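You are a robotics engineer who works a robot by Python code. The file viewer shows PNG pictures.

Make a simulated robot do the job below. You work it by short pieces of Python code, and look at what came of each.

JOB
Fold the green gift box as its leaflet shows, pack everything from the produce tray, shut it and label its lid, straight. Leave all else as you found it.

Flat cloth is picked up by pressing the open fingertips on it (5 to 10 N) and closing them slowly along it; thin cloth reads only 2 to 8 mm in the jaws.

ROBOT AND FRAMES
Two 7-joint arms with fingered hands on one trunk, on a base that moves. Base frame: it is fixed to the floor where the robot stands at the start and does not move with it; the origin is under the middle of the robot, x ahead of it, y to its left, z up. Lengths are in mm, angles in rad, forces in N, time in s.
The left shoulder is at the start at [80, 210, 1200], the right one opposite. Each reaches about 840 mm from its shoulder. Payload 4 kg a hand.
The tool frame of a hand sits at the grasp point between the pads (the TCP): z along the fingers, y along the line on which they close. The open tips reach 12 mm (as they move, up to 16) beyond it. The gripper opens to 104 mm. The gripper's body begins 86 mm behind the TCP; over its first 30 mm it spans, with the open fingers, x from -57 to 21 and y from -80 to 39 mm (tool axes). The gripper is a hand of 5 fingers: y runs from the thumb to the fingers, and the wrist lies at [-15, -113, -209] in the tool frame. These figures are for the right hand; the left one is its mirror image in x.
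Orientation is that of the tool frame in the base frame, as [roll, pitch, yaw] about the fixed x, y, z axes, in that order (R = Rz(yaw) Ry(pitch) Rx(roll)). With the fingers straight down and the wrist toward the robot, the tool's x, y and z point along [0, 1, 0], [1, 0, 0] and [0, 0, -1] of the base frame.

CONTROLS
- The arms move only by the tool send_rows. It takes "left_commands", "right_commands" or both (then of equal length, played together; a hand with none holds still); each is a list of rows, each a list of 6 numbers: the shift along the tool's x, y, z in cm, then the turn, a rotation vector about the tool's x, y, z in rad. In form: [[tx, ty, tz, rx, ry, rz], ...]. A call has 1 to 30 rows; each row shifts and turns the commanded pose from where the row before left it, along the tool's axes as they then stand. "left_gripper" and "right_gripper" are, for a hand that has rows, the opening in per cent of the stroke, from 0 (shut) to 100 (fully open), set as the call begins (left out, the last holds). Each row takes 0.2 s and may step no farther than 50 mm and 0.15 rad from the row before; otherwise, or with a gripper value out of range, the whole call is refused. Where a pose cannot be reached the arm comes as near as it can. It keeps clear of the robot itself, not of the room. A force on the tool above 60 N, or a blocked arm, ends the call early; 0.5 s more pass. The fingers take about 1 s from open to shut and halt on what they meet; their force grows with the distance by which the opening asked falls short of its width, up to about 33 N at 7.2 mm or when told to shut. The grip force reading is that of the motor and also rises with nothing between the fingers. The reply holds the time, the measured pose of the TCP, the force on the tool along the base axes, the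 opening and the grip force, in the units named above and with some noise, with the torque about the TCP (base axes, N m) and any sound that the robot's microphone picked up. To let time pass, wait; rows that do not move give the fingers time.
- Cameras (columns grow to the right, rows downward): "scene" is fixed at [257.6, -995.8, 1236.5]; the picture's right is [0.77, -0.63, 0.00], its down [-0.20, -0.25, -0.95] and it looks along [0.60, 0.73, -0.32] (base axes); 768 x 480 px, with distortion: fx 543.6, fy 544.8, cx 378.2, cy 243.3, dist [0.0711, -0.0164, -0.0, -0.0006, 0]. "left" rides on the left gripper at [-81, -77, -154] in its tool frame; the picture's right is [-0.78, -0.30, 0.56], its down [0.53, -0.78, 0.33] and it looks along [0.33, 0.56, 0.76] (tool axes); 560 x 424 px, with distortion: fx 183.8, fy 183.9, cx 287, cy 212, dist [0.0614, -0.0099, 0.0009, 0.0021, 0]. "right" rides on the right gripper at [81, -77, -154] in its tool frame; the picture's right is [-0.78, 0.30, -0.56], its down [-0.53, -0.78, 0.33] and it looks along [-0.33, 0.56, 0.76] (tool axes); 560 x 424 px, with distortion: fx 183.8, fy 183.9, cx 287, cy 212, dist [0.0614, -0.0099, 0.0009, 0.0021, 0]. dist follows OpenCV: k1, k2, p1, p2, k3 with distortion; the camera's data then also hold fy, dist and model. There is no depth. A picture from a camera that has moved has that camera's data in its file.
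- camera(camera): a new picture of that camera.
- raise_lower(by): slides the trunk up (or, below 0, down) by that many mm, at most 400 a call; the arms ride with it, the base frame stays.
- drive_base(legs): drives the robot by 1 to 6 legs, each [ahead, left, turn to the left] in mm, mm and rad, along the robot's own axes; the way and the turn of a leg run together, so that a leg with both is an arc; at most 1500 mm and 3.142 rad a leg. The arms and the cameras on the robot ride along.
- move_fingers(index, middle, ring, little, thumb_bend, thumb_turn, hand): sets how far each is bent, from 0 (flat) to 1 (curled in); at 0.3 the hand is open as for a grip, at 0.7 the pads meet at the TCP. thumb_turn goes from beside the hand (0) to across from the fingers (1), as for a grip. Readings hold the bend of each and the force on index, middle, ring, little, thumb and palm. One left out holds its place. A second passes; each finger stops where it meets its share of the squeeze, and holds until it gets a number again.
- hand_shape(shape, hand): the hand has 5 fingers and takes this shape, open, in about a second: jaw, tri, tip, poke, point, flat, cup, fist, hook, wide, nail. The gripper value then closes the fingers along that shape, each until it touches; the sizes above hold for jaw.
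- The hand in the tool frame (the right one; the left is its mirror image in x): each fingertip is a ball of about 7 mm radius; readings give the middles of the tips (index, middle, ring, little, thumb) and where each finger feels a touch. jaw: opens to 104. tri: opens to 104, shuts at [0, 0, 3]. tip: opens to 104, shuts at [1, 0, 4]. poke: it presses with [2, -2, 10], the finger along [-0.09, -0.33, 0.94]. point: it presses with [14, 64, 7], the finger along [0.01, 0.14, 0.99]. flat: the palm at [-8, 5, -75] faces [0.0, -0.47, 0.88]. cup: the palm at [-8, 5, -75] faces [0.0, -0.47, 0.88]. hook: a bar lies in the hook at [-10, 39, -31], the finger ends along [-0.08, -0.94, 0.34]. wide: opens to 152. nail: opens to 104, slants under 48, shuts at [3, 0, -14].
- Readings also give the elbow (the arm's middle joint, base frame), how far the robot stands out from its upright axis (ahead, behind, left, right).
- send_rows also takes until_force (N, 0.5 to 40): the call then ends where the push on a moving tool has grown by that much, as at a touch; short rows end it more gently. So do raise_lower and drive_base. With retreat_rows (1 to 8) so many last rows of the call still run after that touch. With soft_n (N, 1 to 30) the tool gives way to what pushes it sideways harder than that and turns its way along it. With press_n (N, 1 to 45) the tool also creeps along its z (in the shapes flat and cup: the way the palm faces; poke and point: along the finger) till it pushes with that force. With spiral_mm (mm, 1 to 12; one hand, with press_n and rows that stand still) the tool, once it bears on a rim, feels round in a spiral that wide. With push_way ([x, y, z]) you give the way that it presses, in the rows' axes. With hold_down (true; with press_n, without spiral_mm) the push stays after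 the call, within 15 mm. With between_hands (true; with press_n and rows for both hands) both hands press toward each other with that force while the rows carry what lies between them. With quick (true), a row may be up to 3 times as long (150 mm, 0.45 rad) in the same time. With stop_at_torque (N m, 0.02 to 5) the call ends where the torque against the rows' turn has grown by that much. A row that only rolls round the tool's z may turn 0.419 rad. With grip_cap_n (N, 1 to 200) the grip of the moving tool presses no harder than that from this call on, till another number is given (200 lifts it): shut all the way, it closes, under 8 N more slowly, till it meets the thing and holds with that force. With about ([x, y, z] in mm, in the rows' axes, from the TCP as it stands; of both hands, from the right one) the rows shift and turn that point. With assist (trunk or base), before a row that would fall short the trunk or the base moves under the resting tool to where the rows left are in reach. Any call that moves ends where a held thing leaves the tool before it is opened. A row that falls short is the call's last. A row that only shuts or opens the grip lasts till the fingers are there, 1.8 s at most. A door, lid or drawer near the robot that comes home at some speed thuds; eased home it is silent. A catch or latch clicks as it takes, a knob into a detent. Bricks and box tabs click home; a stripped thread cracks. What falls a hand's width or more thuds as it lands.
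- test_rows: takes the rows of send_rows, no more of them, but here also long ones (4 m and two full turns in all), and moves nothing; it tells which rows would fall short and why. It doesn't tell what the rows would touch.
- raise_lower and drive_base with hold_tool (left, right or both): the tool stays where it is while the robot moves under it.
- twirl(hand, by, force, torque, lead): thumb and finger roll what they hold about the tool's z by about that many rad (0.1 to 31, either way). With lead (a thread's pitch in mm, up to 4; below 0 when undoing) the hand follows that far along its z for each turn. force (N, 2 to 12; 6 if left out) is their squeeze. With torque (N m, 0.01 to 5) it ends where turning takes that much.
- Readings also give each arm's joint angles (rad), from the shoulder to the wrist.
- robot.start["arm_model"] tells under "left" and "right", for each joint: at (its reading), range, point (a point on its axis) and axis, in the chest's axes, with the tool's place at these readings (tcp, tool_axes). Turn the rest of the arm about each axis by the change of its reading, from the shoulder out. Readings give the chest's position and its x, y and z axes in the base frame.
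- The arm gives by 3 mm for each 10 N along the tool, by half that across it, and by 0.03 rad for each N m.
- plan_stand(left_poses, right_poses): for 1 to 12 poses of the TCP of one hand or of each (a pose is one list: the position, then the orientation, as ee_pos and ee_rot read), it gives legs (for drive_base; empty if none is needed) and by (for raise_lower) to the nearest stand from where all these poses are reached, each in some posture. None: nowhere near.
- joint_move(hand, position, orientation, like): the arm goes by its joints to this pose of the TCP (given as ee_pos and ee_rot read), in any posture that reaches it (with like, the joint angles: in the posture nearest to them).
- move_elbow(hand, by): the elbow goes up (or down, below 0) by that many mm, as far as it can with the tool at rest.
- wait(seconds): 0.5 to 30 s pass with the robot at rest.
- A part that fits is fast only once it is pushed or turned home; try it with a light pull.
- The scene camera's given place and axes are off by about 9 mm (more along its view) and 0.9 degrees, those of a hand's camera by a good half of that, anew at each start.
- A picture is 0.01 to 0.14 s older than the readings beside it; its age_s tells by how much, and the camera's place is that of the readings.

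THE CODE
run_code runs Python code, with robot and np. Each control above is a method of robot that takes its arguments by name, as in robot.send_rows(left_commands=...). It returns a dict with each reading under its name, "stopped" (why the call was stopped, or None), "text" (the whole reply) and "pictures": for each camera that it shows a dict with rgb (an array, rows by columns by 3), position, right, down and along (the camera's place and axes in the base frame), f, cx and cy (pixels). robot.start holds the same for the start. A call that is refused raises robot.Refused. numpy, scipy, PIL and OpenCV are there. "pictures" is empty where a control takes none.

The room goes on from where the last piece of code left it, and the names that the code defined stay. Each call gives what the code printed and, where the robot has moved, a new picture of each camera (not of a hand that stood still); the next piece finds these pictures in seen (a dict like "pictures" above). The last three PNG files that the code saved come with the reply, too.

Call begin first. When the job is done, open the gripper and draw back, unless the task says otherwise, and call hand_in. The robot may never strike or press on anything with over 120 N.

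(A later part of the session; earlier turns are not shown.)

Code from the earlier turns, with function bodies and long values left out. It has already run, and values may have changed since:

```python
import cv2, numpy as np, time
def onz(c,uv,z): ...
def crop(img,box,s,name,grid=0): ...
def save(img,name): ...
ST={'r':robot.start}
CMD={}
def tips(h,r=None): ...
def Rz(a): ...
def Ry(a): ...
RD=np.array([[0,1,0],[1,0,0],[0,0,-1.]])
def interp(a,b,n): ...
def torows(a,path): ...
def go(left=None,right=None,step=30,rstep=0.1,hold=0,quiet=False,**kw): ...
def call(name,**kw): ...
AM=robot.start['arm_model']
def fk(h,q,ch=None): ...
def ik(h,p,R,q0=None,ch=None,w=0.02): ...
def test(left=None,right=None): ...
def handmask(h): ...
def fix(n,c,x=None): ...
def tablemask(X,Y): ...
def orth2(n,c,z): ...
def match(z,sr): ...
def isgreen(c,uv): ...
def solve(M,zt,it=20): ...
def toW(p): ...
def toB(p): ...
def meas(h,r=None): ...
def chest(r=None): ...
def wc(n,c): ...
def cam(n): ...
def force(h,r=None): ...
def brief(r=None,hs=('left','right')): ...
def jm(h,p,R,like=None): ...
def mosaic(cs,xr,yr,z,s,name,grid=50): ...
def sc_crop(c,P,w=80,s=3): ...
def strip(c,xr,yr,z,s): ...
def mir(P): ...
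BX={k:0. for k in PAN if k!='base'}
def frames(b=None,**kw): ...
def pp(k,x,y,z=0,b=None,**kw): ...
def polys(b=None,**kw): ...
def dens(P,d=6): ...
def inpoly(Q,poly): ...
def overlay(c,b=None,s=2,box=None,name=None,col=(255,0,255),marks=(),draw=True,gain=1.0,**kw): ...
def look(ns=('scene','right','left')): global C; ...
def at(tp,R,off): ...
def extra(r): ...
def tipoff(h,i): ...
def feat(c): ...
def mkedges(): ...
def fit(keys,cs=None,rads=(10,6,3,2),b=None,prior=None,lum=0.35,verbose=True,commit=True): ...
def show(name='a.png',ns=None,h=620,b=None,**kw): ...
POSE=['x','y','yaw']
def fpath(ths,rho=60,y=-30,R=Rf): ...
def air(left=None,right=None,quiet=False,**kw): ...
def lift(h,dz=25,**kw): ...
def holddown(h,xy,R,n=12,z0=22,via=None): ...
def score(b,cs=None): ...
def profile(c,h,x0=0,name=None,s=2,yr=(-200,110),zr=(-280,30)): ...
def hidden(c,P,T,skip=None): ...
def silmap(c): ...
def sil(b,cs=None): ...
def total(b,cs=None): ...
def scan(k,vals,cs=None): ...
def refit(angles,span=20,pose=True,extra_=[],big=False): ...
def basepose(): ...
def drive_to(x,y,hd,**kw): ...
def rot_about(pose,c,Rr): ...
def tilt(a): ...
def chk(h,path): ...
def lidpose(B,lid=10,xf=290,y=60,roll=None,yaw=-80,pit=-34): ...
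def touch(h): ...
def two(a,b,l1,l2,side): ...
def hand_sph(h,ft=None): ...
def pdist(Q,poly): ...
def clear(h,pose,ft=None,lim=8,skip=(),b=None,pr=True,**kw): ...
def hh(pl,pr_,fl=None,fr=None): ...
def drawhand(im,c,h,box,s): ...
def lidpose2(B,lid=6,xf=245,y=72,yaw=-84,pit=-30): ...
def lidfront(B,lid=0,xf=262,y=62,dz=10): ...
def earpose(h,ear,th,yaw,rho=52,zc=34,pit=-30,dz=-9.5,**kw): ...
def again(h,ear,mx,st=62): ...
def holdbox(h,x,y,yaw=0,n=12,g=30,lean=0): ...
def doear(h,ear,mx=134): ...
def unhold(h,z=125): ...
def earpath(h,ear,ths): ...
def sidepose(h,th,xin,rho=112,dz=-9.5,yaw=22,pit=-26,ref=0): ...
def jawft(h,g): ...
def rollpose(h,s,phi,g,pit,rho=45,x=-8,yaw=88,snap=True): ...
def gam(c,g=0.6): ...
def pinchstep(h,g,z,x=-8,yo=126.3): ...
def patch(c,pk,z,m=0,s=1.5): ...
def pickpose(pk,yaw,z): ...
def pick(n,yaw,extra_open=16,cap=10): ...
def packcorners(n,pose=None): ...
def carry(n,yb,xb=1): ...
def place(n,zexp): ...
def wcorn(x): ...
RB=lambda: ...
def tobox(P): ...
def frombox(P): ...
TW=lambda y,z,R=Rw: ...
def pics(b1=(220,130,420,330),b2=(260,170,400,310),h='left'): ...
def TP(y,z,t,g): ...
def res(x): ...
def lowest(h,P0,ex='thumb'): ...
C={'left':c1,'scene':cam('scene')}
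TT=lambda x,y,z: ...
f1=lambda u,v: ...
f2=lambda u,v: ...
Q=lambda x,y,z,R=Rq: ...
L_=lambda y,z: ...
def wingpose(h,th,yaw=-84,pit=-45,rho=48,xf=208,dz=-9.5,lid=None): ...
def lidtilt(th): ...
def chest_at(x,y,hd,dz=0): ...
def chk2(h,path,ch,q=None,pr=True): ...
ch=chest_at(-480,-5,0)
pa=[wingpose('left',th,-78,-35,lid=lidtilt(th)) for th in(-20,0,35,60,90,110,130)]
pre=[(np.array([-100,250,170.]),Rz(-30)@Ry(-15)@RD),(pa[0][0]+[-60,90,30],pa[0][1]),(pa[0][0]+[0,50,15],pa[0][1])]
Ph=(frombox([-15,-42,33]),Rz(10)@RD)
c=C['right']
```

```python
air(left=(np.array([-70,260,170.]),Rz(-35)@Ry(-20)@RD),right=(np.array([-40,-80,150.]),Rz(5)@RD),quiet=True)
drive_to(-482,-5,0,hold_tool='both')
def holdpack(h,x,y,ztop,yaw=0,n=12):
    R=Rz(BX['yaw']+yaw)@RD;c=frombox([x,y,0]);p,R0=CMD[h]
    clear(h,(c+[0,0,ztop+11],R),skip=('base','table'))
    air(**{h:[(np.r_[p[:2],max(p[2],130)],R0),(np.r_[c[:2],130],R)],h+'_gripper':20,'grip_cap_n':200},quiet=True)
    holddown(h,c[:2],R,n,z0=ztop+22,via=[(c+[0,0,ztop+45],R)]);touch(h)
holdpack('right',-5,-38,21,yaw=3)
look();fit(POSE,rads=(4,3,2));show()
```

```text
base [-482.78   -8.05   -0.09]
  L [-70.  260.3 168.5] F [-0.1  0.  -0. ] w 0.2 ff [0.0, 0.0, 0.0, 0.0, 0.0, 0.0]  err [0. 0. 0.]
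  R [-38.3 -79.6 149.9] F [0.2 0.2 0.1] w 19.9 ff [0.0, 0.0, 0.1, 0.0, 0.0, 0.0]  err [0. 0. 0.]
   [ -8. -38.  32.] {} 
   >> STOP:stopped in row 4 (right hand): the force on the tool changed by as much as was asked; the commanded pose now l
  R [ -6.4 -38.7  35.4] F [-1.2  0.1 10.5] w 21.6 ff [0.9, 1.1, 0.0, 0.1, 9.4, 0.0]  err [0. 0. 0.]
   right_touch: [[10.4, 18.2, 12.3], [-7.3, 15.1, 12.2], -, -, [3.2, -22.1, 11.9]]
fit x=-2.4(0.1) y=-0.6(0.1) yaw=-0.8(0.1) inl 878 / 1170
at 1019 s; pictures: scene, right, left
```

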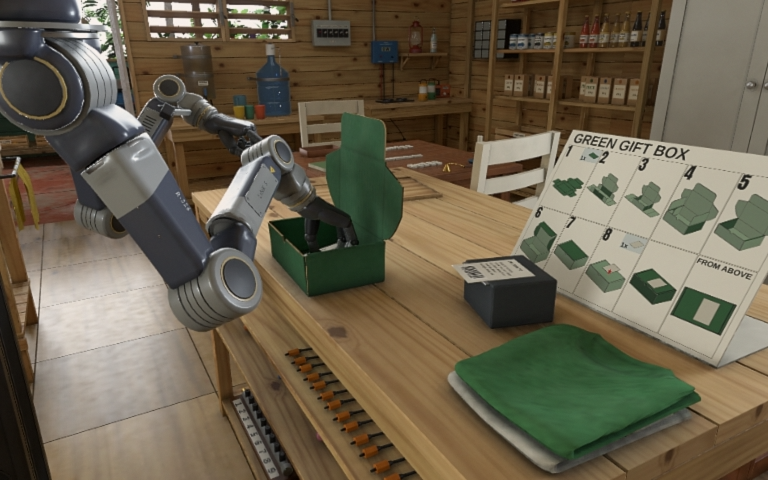

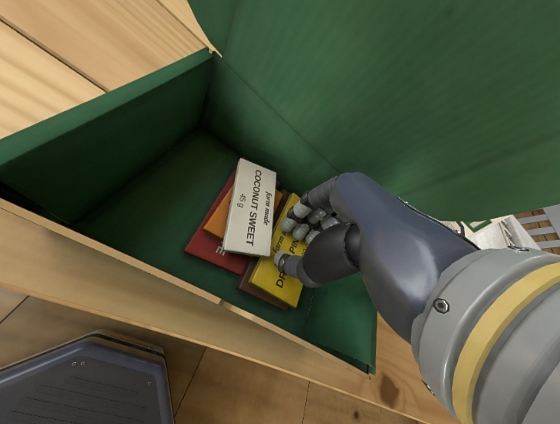

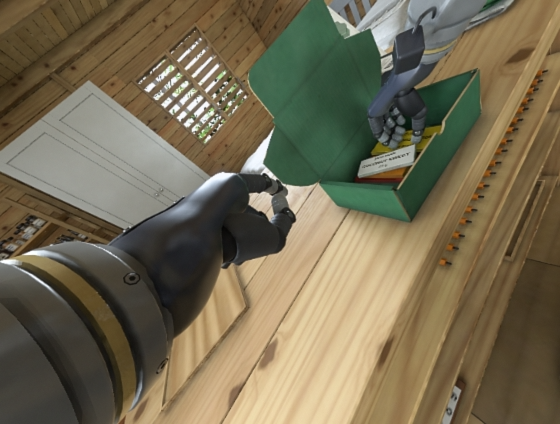

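```python
WPs=lambda h,ths,**k:[wingpose(h,th,-78,-35,lid=lidtilt(th),**k) for th in ths]
pa=WPs('left',(-22,0,18,35,48,60))
pre=[(pa[0][0]+[-60,90,30],pa[0][1]),(pa[0][0]+[0,50,15],pa[0][1]),pa[0]]
t=test(left=pre+pa)
if 'every row' in t['text']:
    air(left=pre)
    go(left=pa[1:],step=5,rstep=0.06,hold=3);touch('left');brief(hs=('right',))
    look();BX['wL']=60;BX['lid']=6;refit(['wL','lid'],span=16,pose=False);show()
```

```text
TEST every row is in reach
left fingertips at the last pose, as now bent (base frame): [[879.0, 19.0, 949.0], [904.0, 109.0, 955.0], [919.0, 114.0, 959.0], [931.0, 116.0, 962.0], [875.0, 60.0, 953.0]]
  L [112.8 200.1  95.6] F [-0.2 -0.3  0.2] w 0.2 ff [0.0, 0.0, 0.1, 0.0, 0.1, 0.0]  err [0.2 0.5 0.4]
  L [ 44.1 193.1  94.5] F [ 2.1  2.3 -1.1] w 96.2 ff [2.9, 0.0, 0.1, 0.0, 0.1, 0.1]  err [1.5 1.2 1. ]
   left_touch: [[-18.9, 67.3, 6.2], -, -, -, -]
  R [ -6.7 -38.5  35.4] F [-1.3 -0.5 12. ] w 21.2 ff [1.7, 0.0, 0.0, 0.0, 10.4, 0.1]  err [-0.3  0.1  0. ]
fit wL=39.7(1.3) lid=10.7(0.1) inl 885 / 1181
at 1027 s; pictures: scene, left
```

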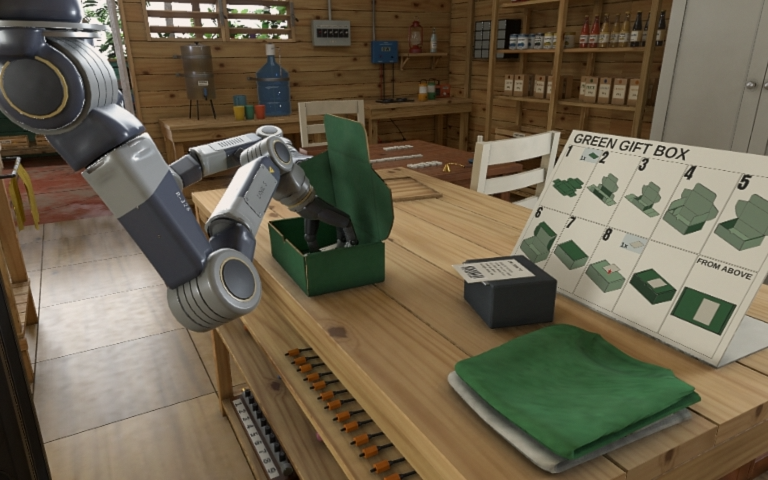

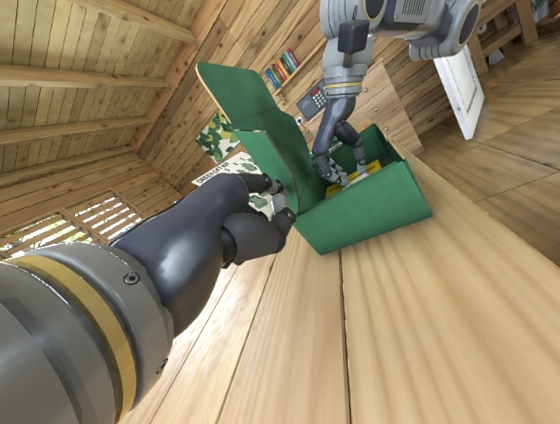

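```python
def show2(h='left',box=None,sbox=(250,90,430,310),draw=True):
    box=box or ((170,40,450,290) if h=='left' else (110,40,390,290))
    a=overlay(gam(C[h]),s=700/(box[3]-box[1]),box=box,draw=draw);b=overlay(gam(C['scene']),s=700/(sbox[3]-sbox[1]),box=sbox,draw=draw)
    n=min(len(a),len(b));save(np.hstack([a[:n],b[:n]]),'a.png')
BX['wL']=54;fit(['wL','lid','B','T'],rads=(5,3,2),prior={'B':2})
print(ST['r']['left_fingertips'][0],tobox(tips('left')[0]))
R_,t_=frames()['wL'];print((tips('left')[0]-t_)@R_)
show2()
```

```text
fit wL=51.4(0.5) lid=6.0(0.7) B=91.0(0.4) T=-1.6(0.8) inl 905 / 1178
[-14.2, 61.7, 0.3] [ 41.05 141.75 129.77]
[209.68 151.31  -8.87]
at 1027 s; pictures: a.png
```

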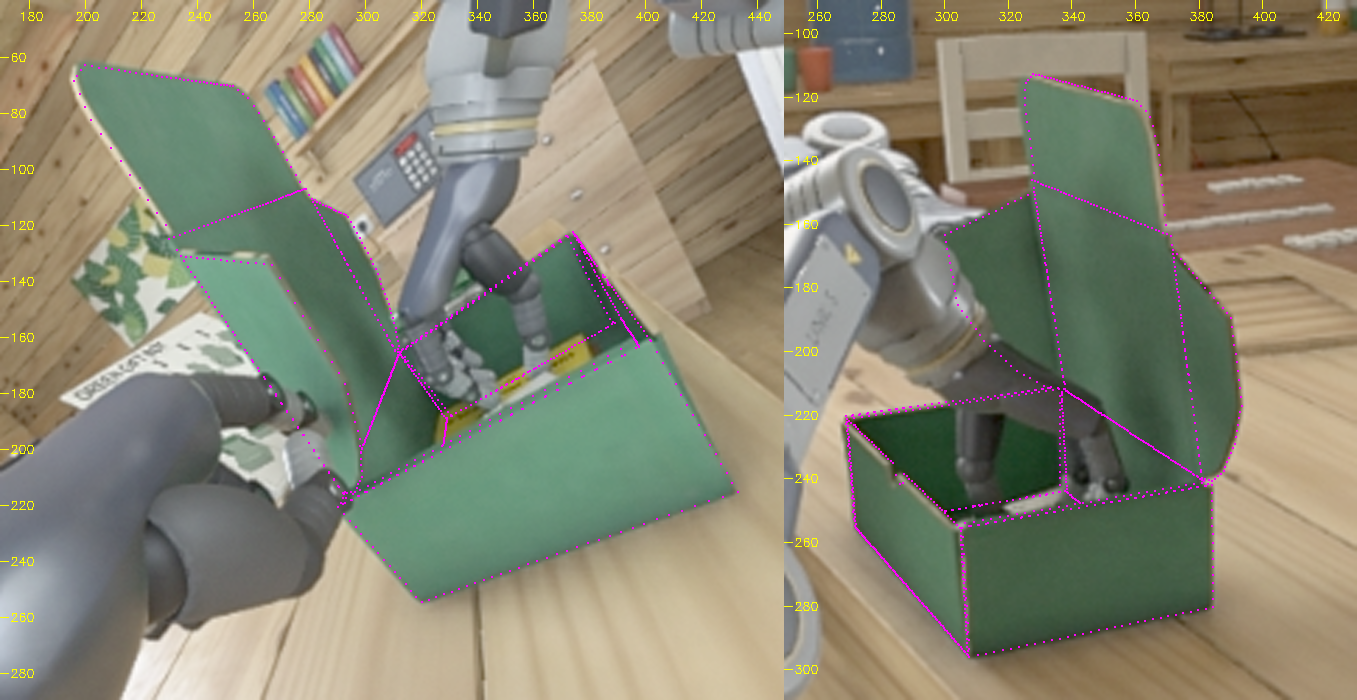

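```python
BX.update(B=89,lid=-1.2,T=0)
pa=WPs('left',(70,80,90,100,110,120,130))
go(left=pa,step=5,rstep=0.06,hold=4);touch('left');brief(hs=('right',))
look();BX['wL']=122;BX['lid']=-3;fit(['wL','lid','B'],rads=(8,5,3,2),prior={'B':2})
R_,t_=frames()['wL'];print((tips('left')[0]-t_)@R_)
show2()
```

```text
L [ 44.2 135.9 102.7] F [-1.2  3.   0.3] w 0.0 ff [2.9, 0.0, 0.0, 0.0, 0.1, 0.1]  err [0.6 0.5 2.2]
   left_touch: [[-11.9, 70.0, 4.8], -, -, -, -]
  R [ -6.2 -38.9  35.4] F [-1.  -0.9 11.9] w 21.8 ff [1.2, 0.0, 0.0, 0.1, 10.6, 0.1]  err [ 0.2 -0.3  0. ]
fit wL=138.0(0.4) lid=-2.1(0.4) B=90.5(0.3) inl 916 / 1181
[214.03 149.59 -10.47]
at 1031 s; pictures: scene, left, a.png
```

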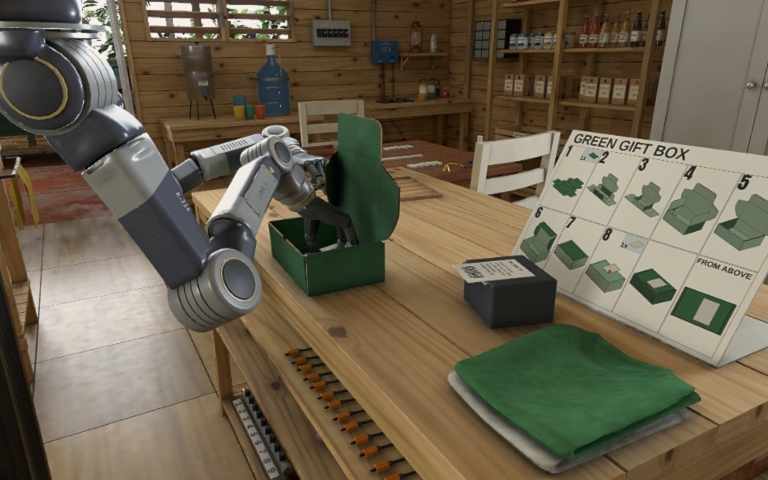

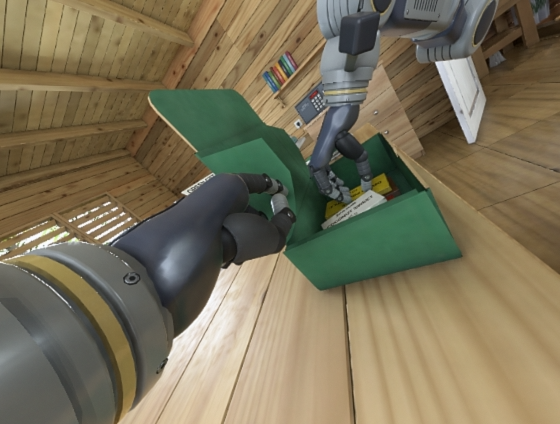

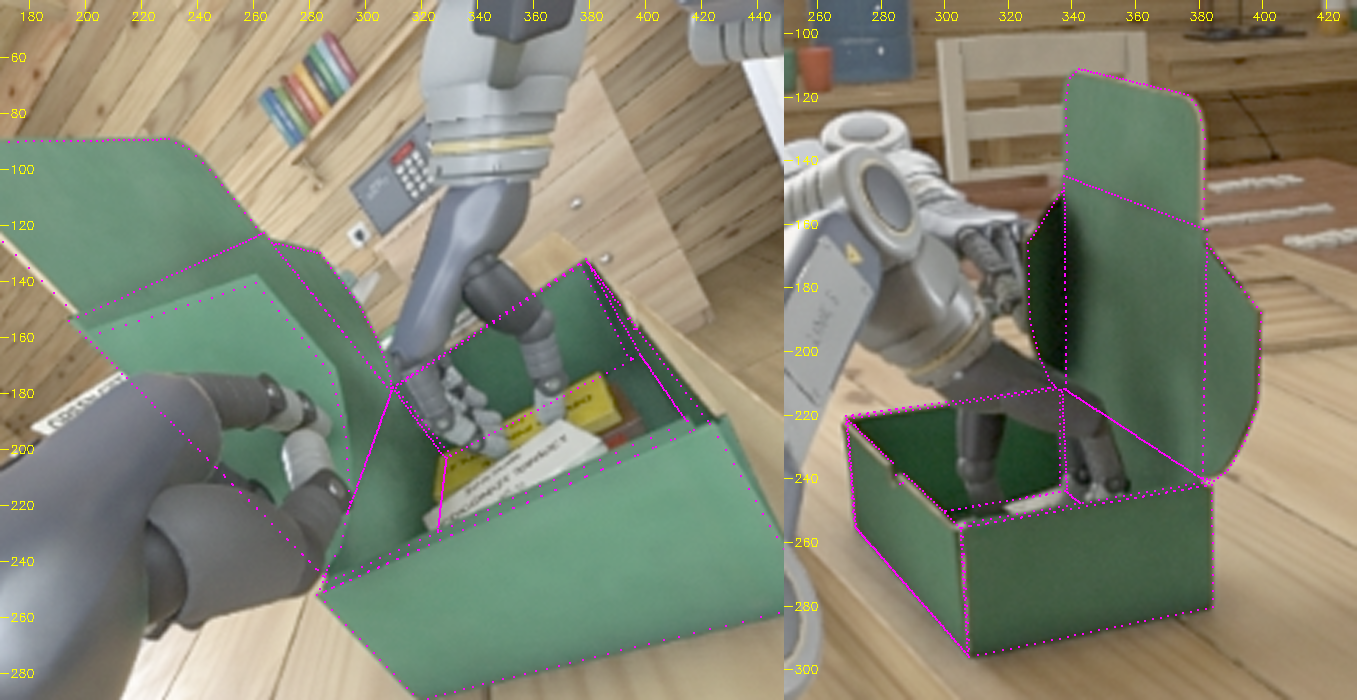

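```python
BX.update(B=89,lid=-1.2)
pb=WPs('left',(115,100,85,72));p1,R1=pb[-1]
go(left=pb+[(p1+[-40,60,30],R1)],step=8,rstep=0.08,hold=3)
look();BX['wL']=97;refit(['wL','lid'],span=14,pose=False);fit(['wL','lid','B'],rads=(3,2),prior={'B':2})
show2('right',box=(60,0,400,250))
```

```text
L [ -2.7 245.8 125.4] F [-0.1  0.  -0. ] w 0.0 ff [0.0, 0.0, 0.1, 0.1, 0.1, 0.0]  err [1.2 1.6 1.7]
fit wL=93.0(0.5) lid=1.6(0.1) inl 1009 / 1263
fit wL=94.0(0.5) lid=-1.8(0.6) B=91.0(0.4) inl 1012 / 1268
at 1035 s; pictures: scene, left, a.png
```

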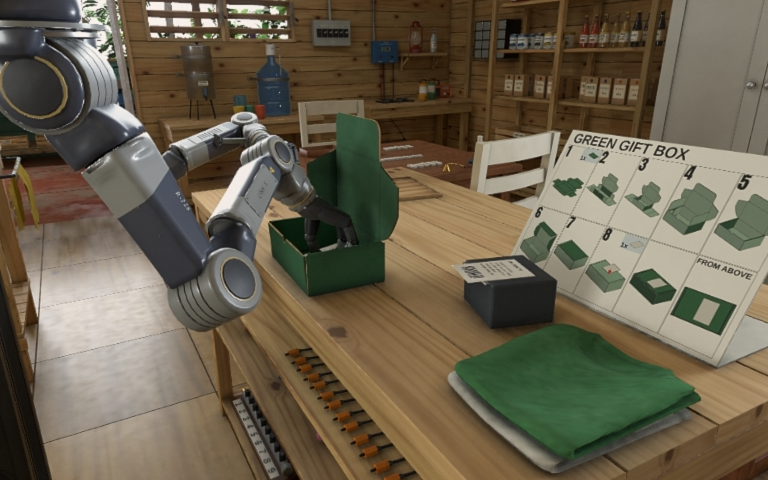

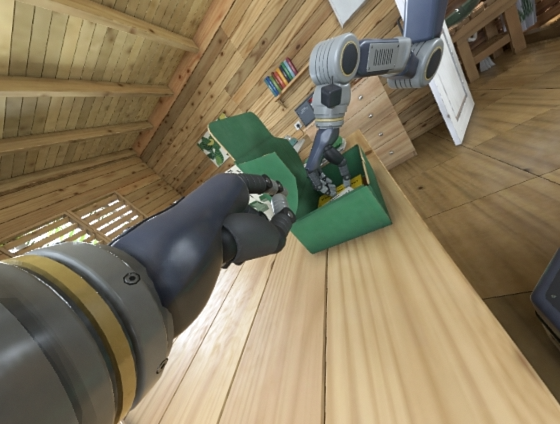

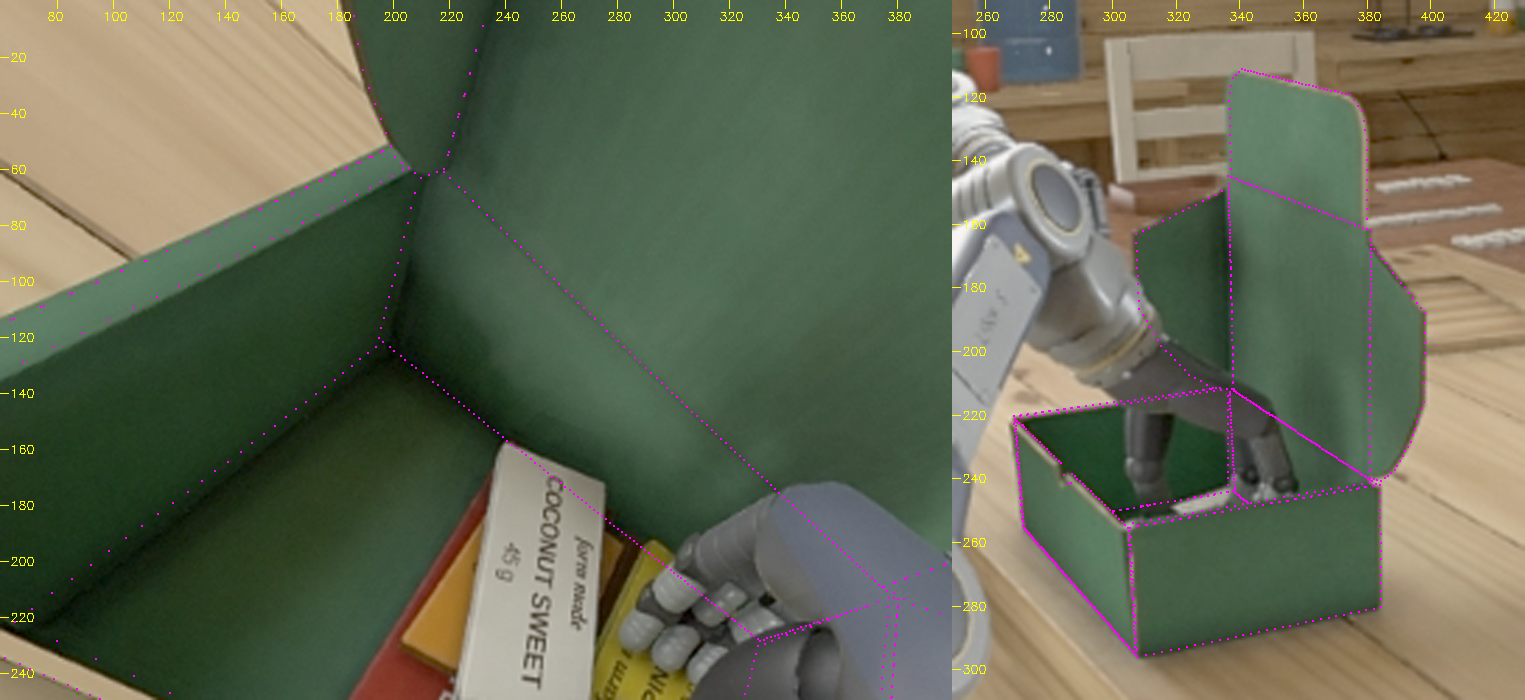

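```python
c=C['right'];s=700/250
Pq=tobox(onz(c,np.array([[238,158],[277,171],[271,257],[222,252]]),32.5));print(Pq.round(0),Pq.mean(0))
unhold('right',135)
air(right=[(np.array([-70,-120,165.]),Rz(15)@RD),(np.array([-70,-260,175.]),Rz(35)@Ry(-20)@RD)],left=[(np.array([-70,250,165.]),Rz(-45)@Ry(-20)@RD),(np.array([-60,120,150.]),Rz(-10)@RD)],quiet=True)
call('hand_shape',hand='left',shape='jaw');call('hand_shape',hand='right',shape='point')
go(left=CMD['left'],left_gripper=20,hold=3,quiet=True)
cc=Pq.mean(0);yw=np.degrees(np.arctan2(*((Pq[0]+Pq[1]-Pq[2]-Pq[3])[[1,0]])));print(yw)
for yaw in (-5,0,10):
  for l,w in((0,0),(12,35),(0,135)): clear('left',(frombox([cc[0]-3,cc[1]-3,44]),Rz(yaw)@RD),jawft('left',20),lim=25,skip=('base','table'),lid=l,wR=w)
pa=WPs('right',(-22,0,18,35,48,60,80,100,120,130))
pre=[(pa[0][0]+[-60,-90,40],pa[0][1]),(pa[0][0]+[0,-50,20],pa[0][1]),pa[0]]
for P in pre+pa[3::3]: clear('right',P,lim=20,skip=('wR',))
chk2('right',pre+pa[3::3],None);test(right=pre+pa)
```

```text
[[ 47.  52.  32.]
 [ 69.   9.  32.]
 [-26. -28.  32.]
 [-45.  15.  32.]] [11.11 12.24 32.5 ]
!! off/contact left [1.15 1.01 1.2 ]
21.6382042817932
   [ 6.  9. 44.] {'lid': 0, 'wR': 0} B:ring 6; B:middle 7; B:little 14; lid:ring 5; lid:middle 7; lid:little 11
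   [ 6.  9. 44.] {'lid': 12, 'wR': 35} B:ring 6; B:middle 7; B:little 14; lid:ring 4; lid:middle 6; lid:little 8
   [ 6.  9. 44.] {'lid': 0, 'wR': 135} B:ring 6; B:middle 7; B:little 14; lid:ring 5; lid:middle 7; lid:little 11
   [ 6.  9. 44.] {'lid': 0, 'wR': 0} B:middle 8; B:ring 8; B:index 15; lid:ring 8; lid:middle 8; lid:index 15
   [ 6.  9. 44.] {'lid': 12, 'wR': 35} B:middle 8; B:ring 8; B:index 15; lid:ring 7; lid:middle 7; lid:little 12
   [ 6.  9. 44.] {'lid': 0, 'wR': 135} B:middle 8; B:ring 8; B:index 15; lid:ring 8; lid:middle 8; lid:index 15
   [ 6.  9. 44.] {'lid': 0, 'wR': 0} B:middle 11; B:ring 14; B:index 14; lid:middle 11; lid:ring 14; lid:index 14
   [ 6.  9. 44.] {'lid': 12, 'wR': 35} B:middle 11; B:ring 14; B:index 14; lid:middle 10; lid:ring 12; lid:index 13
   [ 6.  9. 44.] {'lid': 0, 'wR': 135} B:middle 11; B:ring 14; B:index 14; lid:middle 11; lid:ring 14; lid:index 14
   [  42. -294.  136.] {} 
   [ 102. -254.  116.] {} 
   [ 102. -204.   96.] {} 
   [  47. -207.   93.] {} 
   [  27. -180.   94.] {} 
   [  36. -138.   99.] {} lid:ring 20
tcp [  42. -294.  136.] wrist [  10. -505.  242.] elbow [-261. -390.  179.] q [ 0.8  0.9 -0.5  0.9  1.7 -1.8 -1.5] 
tcp [ 102. -254.  116.] wrist [  70. -465.  222.] elbow [-216. -372.  202.] q [ 0.6  1.  -0.5  0.7  1.7 -1.7 -1.6] 
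tcp [ 102. -204.   96.] wrist [  70. -415.  202.] elbow [-224. -353.  180.] q [ 0.6  0.9 -0.5  0.8  1.7 -1.6 -1.6] 
tcp [  47. -207.   93.] wrist [  14. -418.  199.] elbow [-273. -350.  144.] q [ 0.7  0.7 -0.6  1.1  1.6 -1.6 -1.5] 
tcp [  27. -180.   94.] wrist [  -6. -391.  200.] elbow [-292. -337.  128.] q [ 0.8  0.6 -0.6  1.2  1.6 -1.6 -1.4] 
tcp [  36. -138.   99.] wrist [   4. -350.  205.] elbow [-285. -326.  126.] q [ 0.7  0.6 -0.6  1.3  1.6 -1.5 -1.3] 
TEST every row is in reach
right fingertips at the last pose, as now bent (base frame): [[826.0, -200.0, 952.0], [809.0, -292.0, 960.0], [821.0, -302.0, 962.0], [831.0, -310.0, 966.0], [805.0, -236.0, 957.0]]
at 1047 s; pictures: scene, right, left
```

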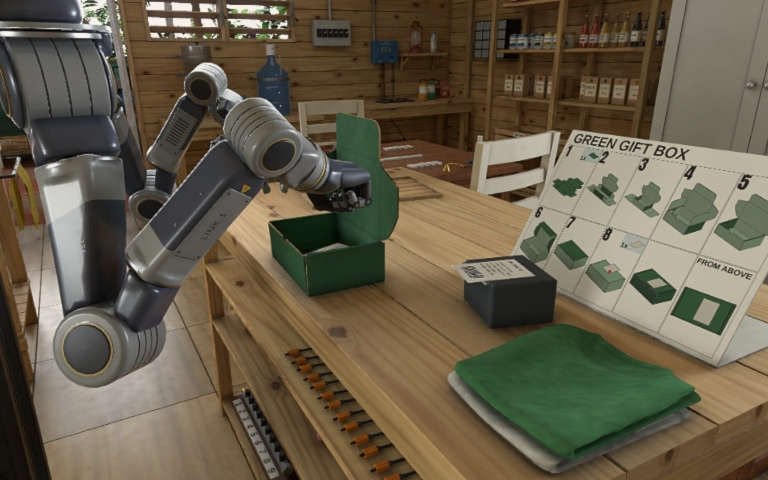

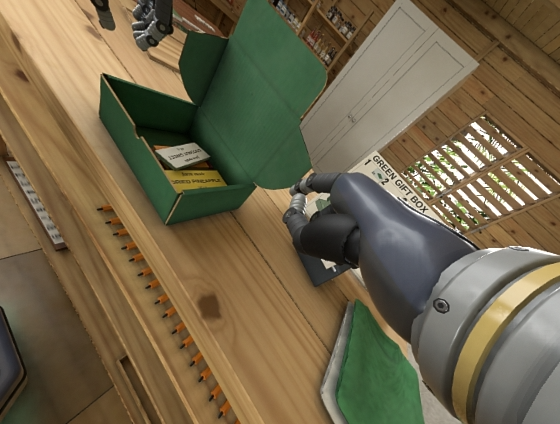

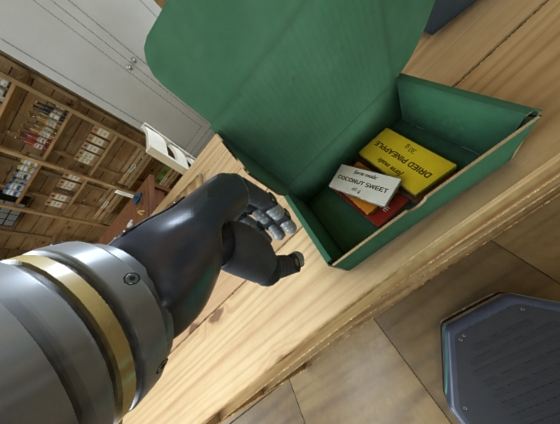

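```python
air(left=[(np.array([-45,40,140.]),Rz(0)@RD)],quiet=True)
holdpack('left',-3,4,31,yaw=10)
look();fit(POSE+['lid','B','wL'],rads=(4,3,2),prior={'B':2})
tot=BX['B']+BX['lid'];BX.update(B=89,lid=tot-89-1)
pa=WPs('right',(-22,0,18,35,48,60,70,80,90,100,110,120,126))
pre=[(pa[0][0]+[-60,-90,40],pa[0][1]),(pa[0][0]+[0,-50,20],pa[0][1]),pa[0]]
air(right=pre)
go(right=pa[1:6],step=5,rstep=0.06,hold=1);touch('right')
if 1.5<ST['r']['right_finger forces'][0]<5:
    go(right=pa[6:],step=5,rstep=0.06,hold=4);touch('right');brief(hs=('left',))
    look();b0=dict(BX);BX['wR']=128;fit(['wR','lid','B'],rads=(8,5,3,2),prior={'B':2})
    R_,t_=frames()['wR'];print((tips('right')[0]-t_)@R_)
show2('right')
```

```text
[-5.  3. 42.] {} 
   >> STOP:stopped in row 5 (left hand): the force on the tool changed by as much as was asked; the commanded pose now li
  L [-5.1  5.8 43.4] F [-0.5 -0.3 11.2] w 21.9 ff [2.7, 0.0, 0.1, 0.0, 8.4, 0.0]  err [0. 0. 0.]
   left_touch: [[-10.0, 18.2, 12.0], -, -, -, [-4.6, -22.0, 11.8]]
fit x=-1.3(0.1) y=0.1(0.1) yaw=-0.7(0.1) lid=-2.4(0.7) B=91.9(0.4) wL=91.3(0.9) inl 892 / 1151
  R [ 106.4 -202.2   96.3] F [ 0.  -0.3 -0. ] w 0.0 ff [0.1, 0.0, 0.0, 0.1, 0.0, 0.1]  err [-0.4  1.   0.6]
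  R [  37.1 -194.    91.9] F [ 1.7 -2.3 -0.1] w 0.0 ff [3.1, 0.0, 0.0, 0.0, 0.0, 0.0]  err [-0.1 -0.5 -0.8]
   right_touch: [[19.4, 66.5, 5.1], -, -, -, -]
  R [  37.6 -140.8   99. ] F [-1.1 -2.8  0.2] w 0.0 ff [2.5, 0.1, 0.0, 0.1, 0.0, 0.0]  err [-1.2  0.1 -0.4]
   right_touch: [[9.8, 69.8, 5.5], -, -, -, -]
  L [-5.1  4.8 45. ] F [ 0.3  0.3 11.8] w 20.4 ff [5.0, 0.0, 0.1, 0.0, 6.9, 0.0]  err [-0.  -0.9  1.6]
fit wR=128.8(1.7) lid=-3.0(0.6) B=91.9(0.4) inl 742 / 989
[ 210.81 -150.13   -8.67]
at 1066 s; pictures: scene, right, left, a.png
```

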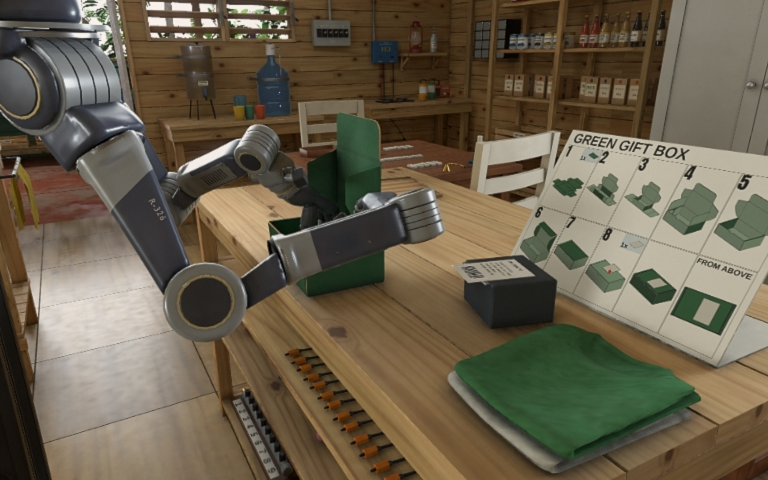

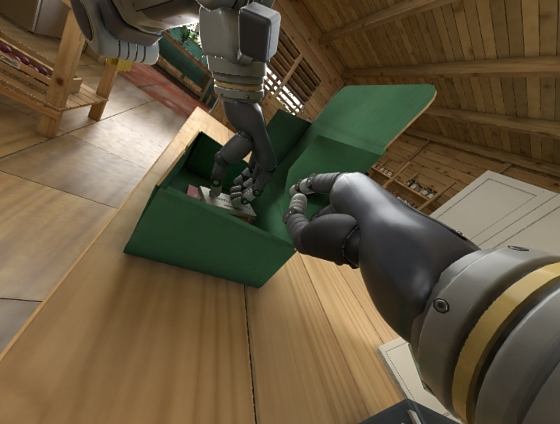

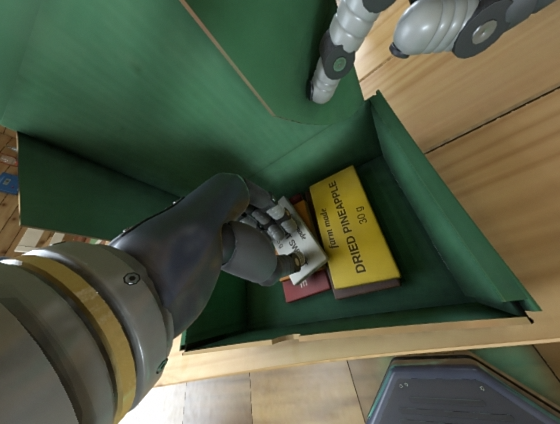

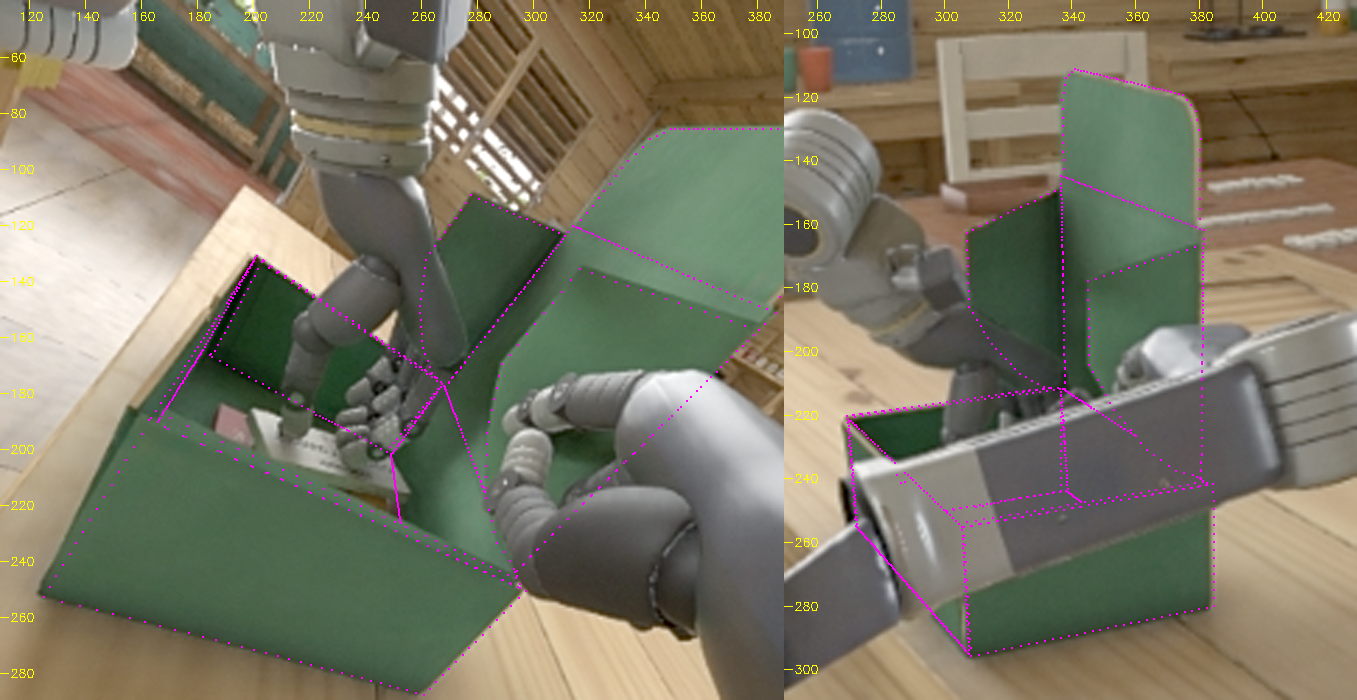

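```python
BX.update(b0)
go(right=WPs('right',(131,)),step=3,hold=4)
pb=WPs('right',(115,100,85,72));p1,R1=pb[-1]
go(right=pb+[(p1+[-60,-60,50],R1)],step=8,rstep=0.08,hold=3)
look();BX['wR']=92;refit(['wR','lid'],span=14,pose=False);fit(POSE+['wR','wL','lid','B'],rads=(3,2),prior={'B':2})
show2('left',box=(0,0,560,424))
```

```text
R [  40.2 -137.1  100.1] F [-1.3 -2.3  0.1] w 96.1 ff [2.2, 0.0, 0.1, 0.0, 0.0, 0.0]  err [-0.2 -0.3  0.9]
  R [ -29.4 -244.9  142.3] F [ 0.  -0.2  0. ] w 0.1 ff [0.0, 0.0, 0.0, 0.0, 0.1, 0.1]  err [-1.7  0.  -1. ]
fit wR=113.3(5.9) lid=2.5(0.1) inl 763 / 1055
fit x=-1.8(0.1) y=0.7(0.1) yaw=-0.9(0.1) wR=111.4(4.9) wL=91.2(1.0) lid=-1.8(0.7) B=91.5(0.5) inl 762 / 1070
at 1073 s; pictures: scene, right, a.png
```

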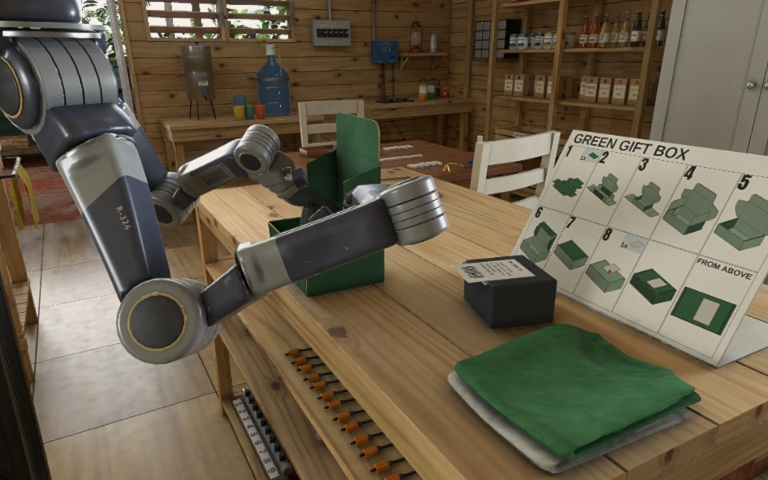

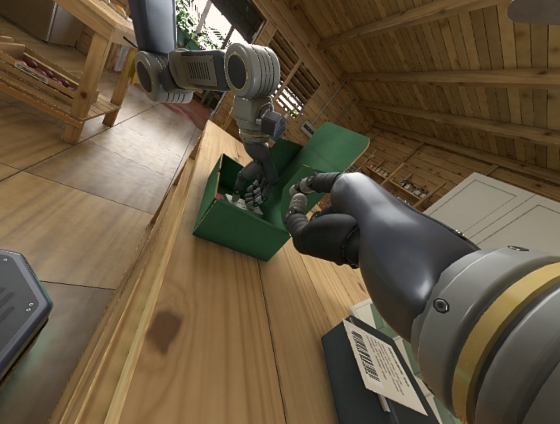

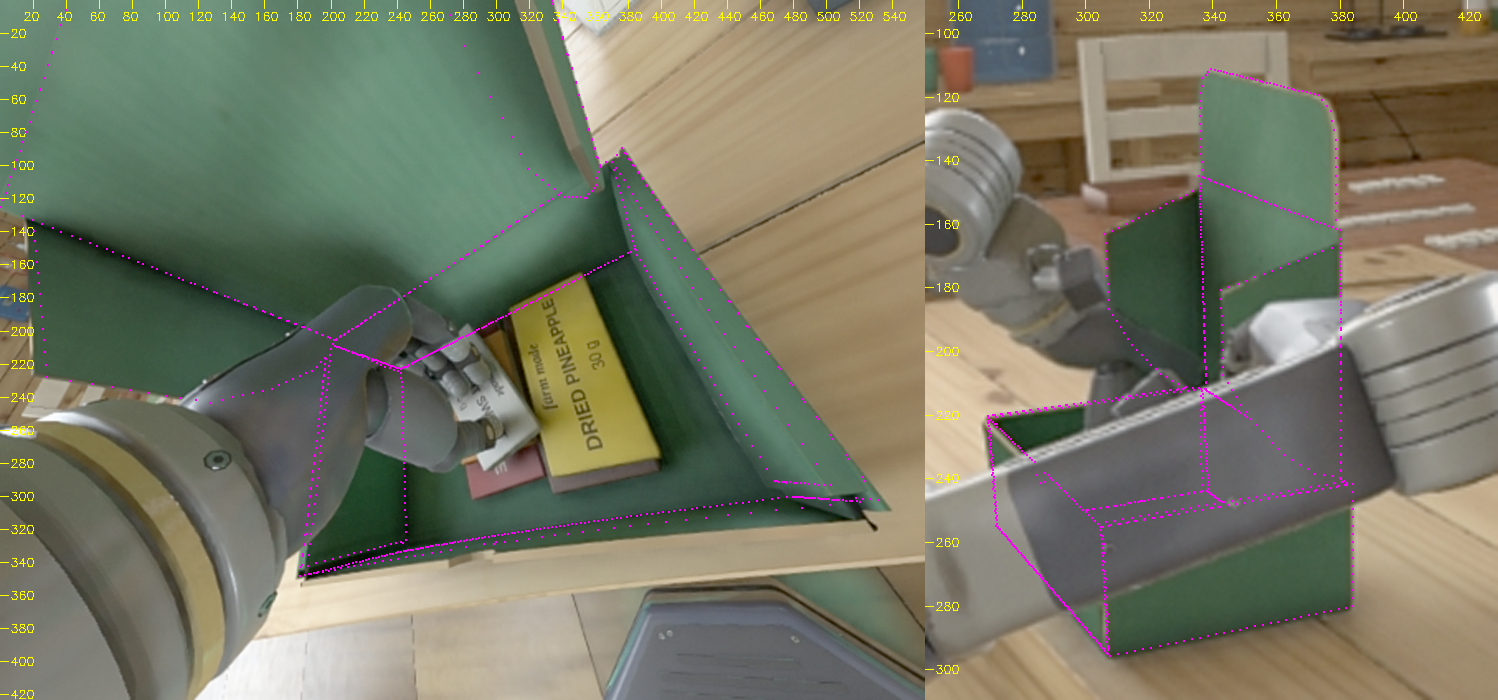

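```python
for w in (88,92,96):
    b=fit(['wR','F'],b=dict(BX,wR=w,F=87),rads=(5,3,2),commit=False);print(total(b))
BX.update(b);BX['wR']=92;fit(['wR','F'],rads=(4,3,2))
show2('left',box=(160,0,560,360))
```

```text
fit wR=87.8(0.5) F=86.8(0.1) inl 797 / 1030
17927.58687434609
fit wR=96.5(0.1) F=86.8(0.1) inl 823 / 1065
18360.138389772947
fit wR=96.5(0.1) F=86.8(0.1) inl 822 / 1066
18354.68544858883
fit wR=96.5(0.1) F=86.8(0.1) inl 826 / 1066
at 1073 s; pictures: a.png
```

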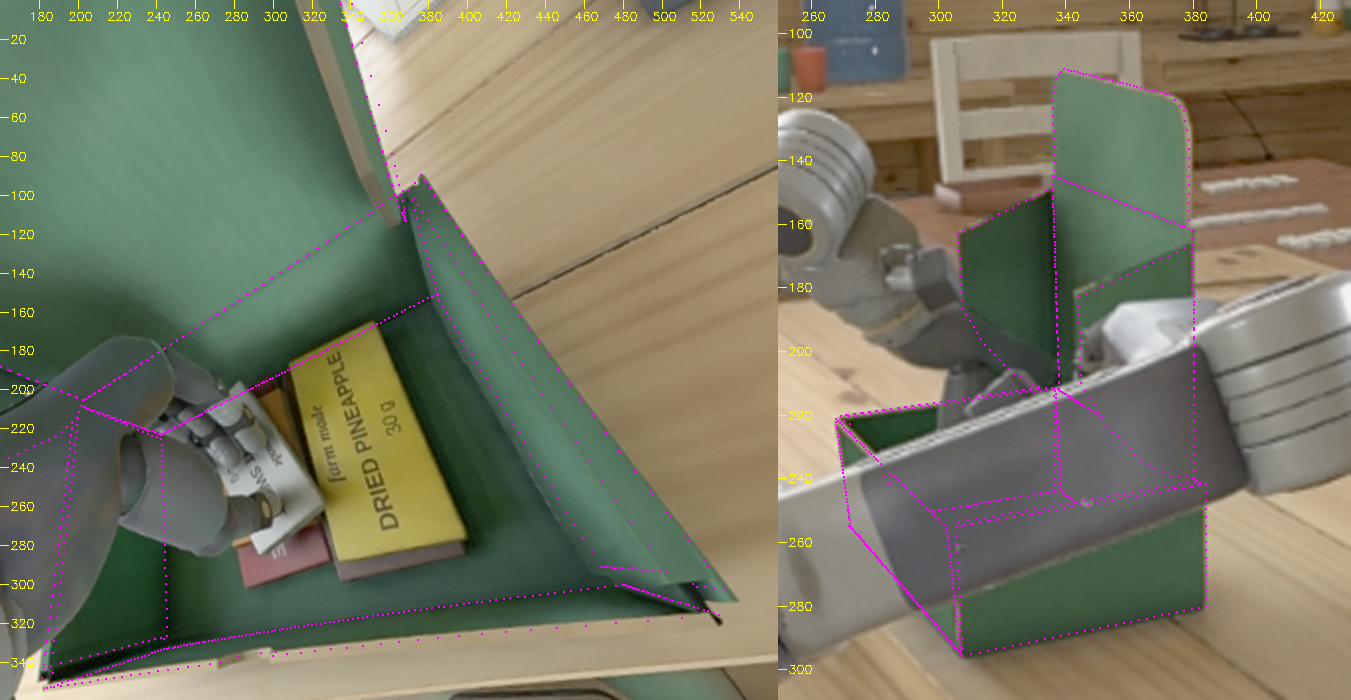

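```python
BX['wR']=100
lift('left',18);p,R=CMD['left']
go(left=[(np.r_[p[0]-22,p[1],110],R),(np.array([-60,30,150.]),Rz(0)@RD)],quiet=True)
air(left=(np.array([-75,175,190.]),Rz(-5)@Ry(-25)@RD),right=(np.array([-75,-175,190.]),Rz(5)@Ry(-25)@RD))
call('hand_shape',hand='right',shape='jaw');go(right=CMD['right'],right_gripper=35,hold=3,quiet=True)
look();fit(POSE+['wR','wL','lid','B','F','T'],rads=(4,3,2),prior={'B':2})
save(np.hstack([overlay(gam(C['left']),s=2.3,box=(240,0,560,300)),overlay(gam(C['right']),s=2.3,box=(0,0,320,300))]),'a.png')
```

```text
L [-74.2 172.3 188.8] F [-0.2 -0.6  0.1] w 22.5 ff [0.1, 0.0, 0.0, 0.1, 0.0, 0.0]  err [ 0.8 -2.7 -1.2]
  R [ -74.7 -175.7  190.3] F [-0.7 -1.  -0.7] w 0.1 ff [0.0, 0.0, 0.0, 0.0, 0.1, 0.0]  err [ 0.3 -0.7  0.3]
fit x=-1.1(0.2) y=1.5(0.1) yaw=-1.2(0.1) wR=99.7(0.3) wL=94.9(0.4) lid=-2.9(0.6) B=92.2(0.4) F=86.7(0.2) T=2.7(1.2) inl 1199 / 1575
at 1083 s; pictures: scene, right, left, a.png
```

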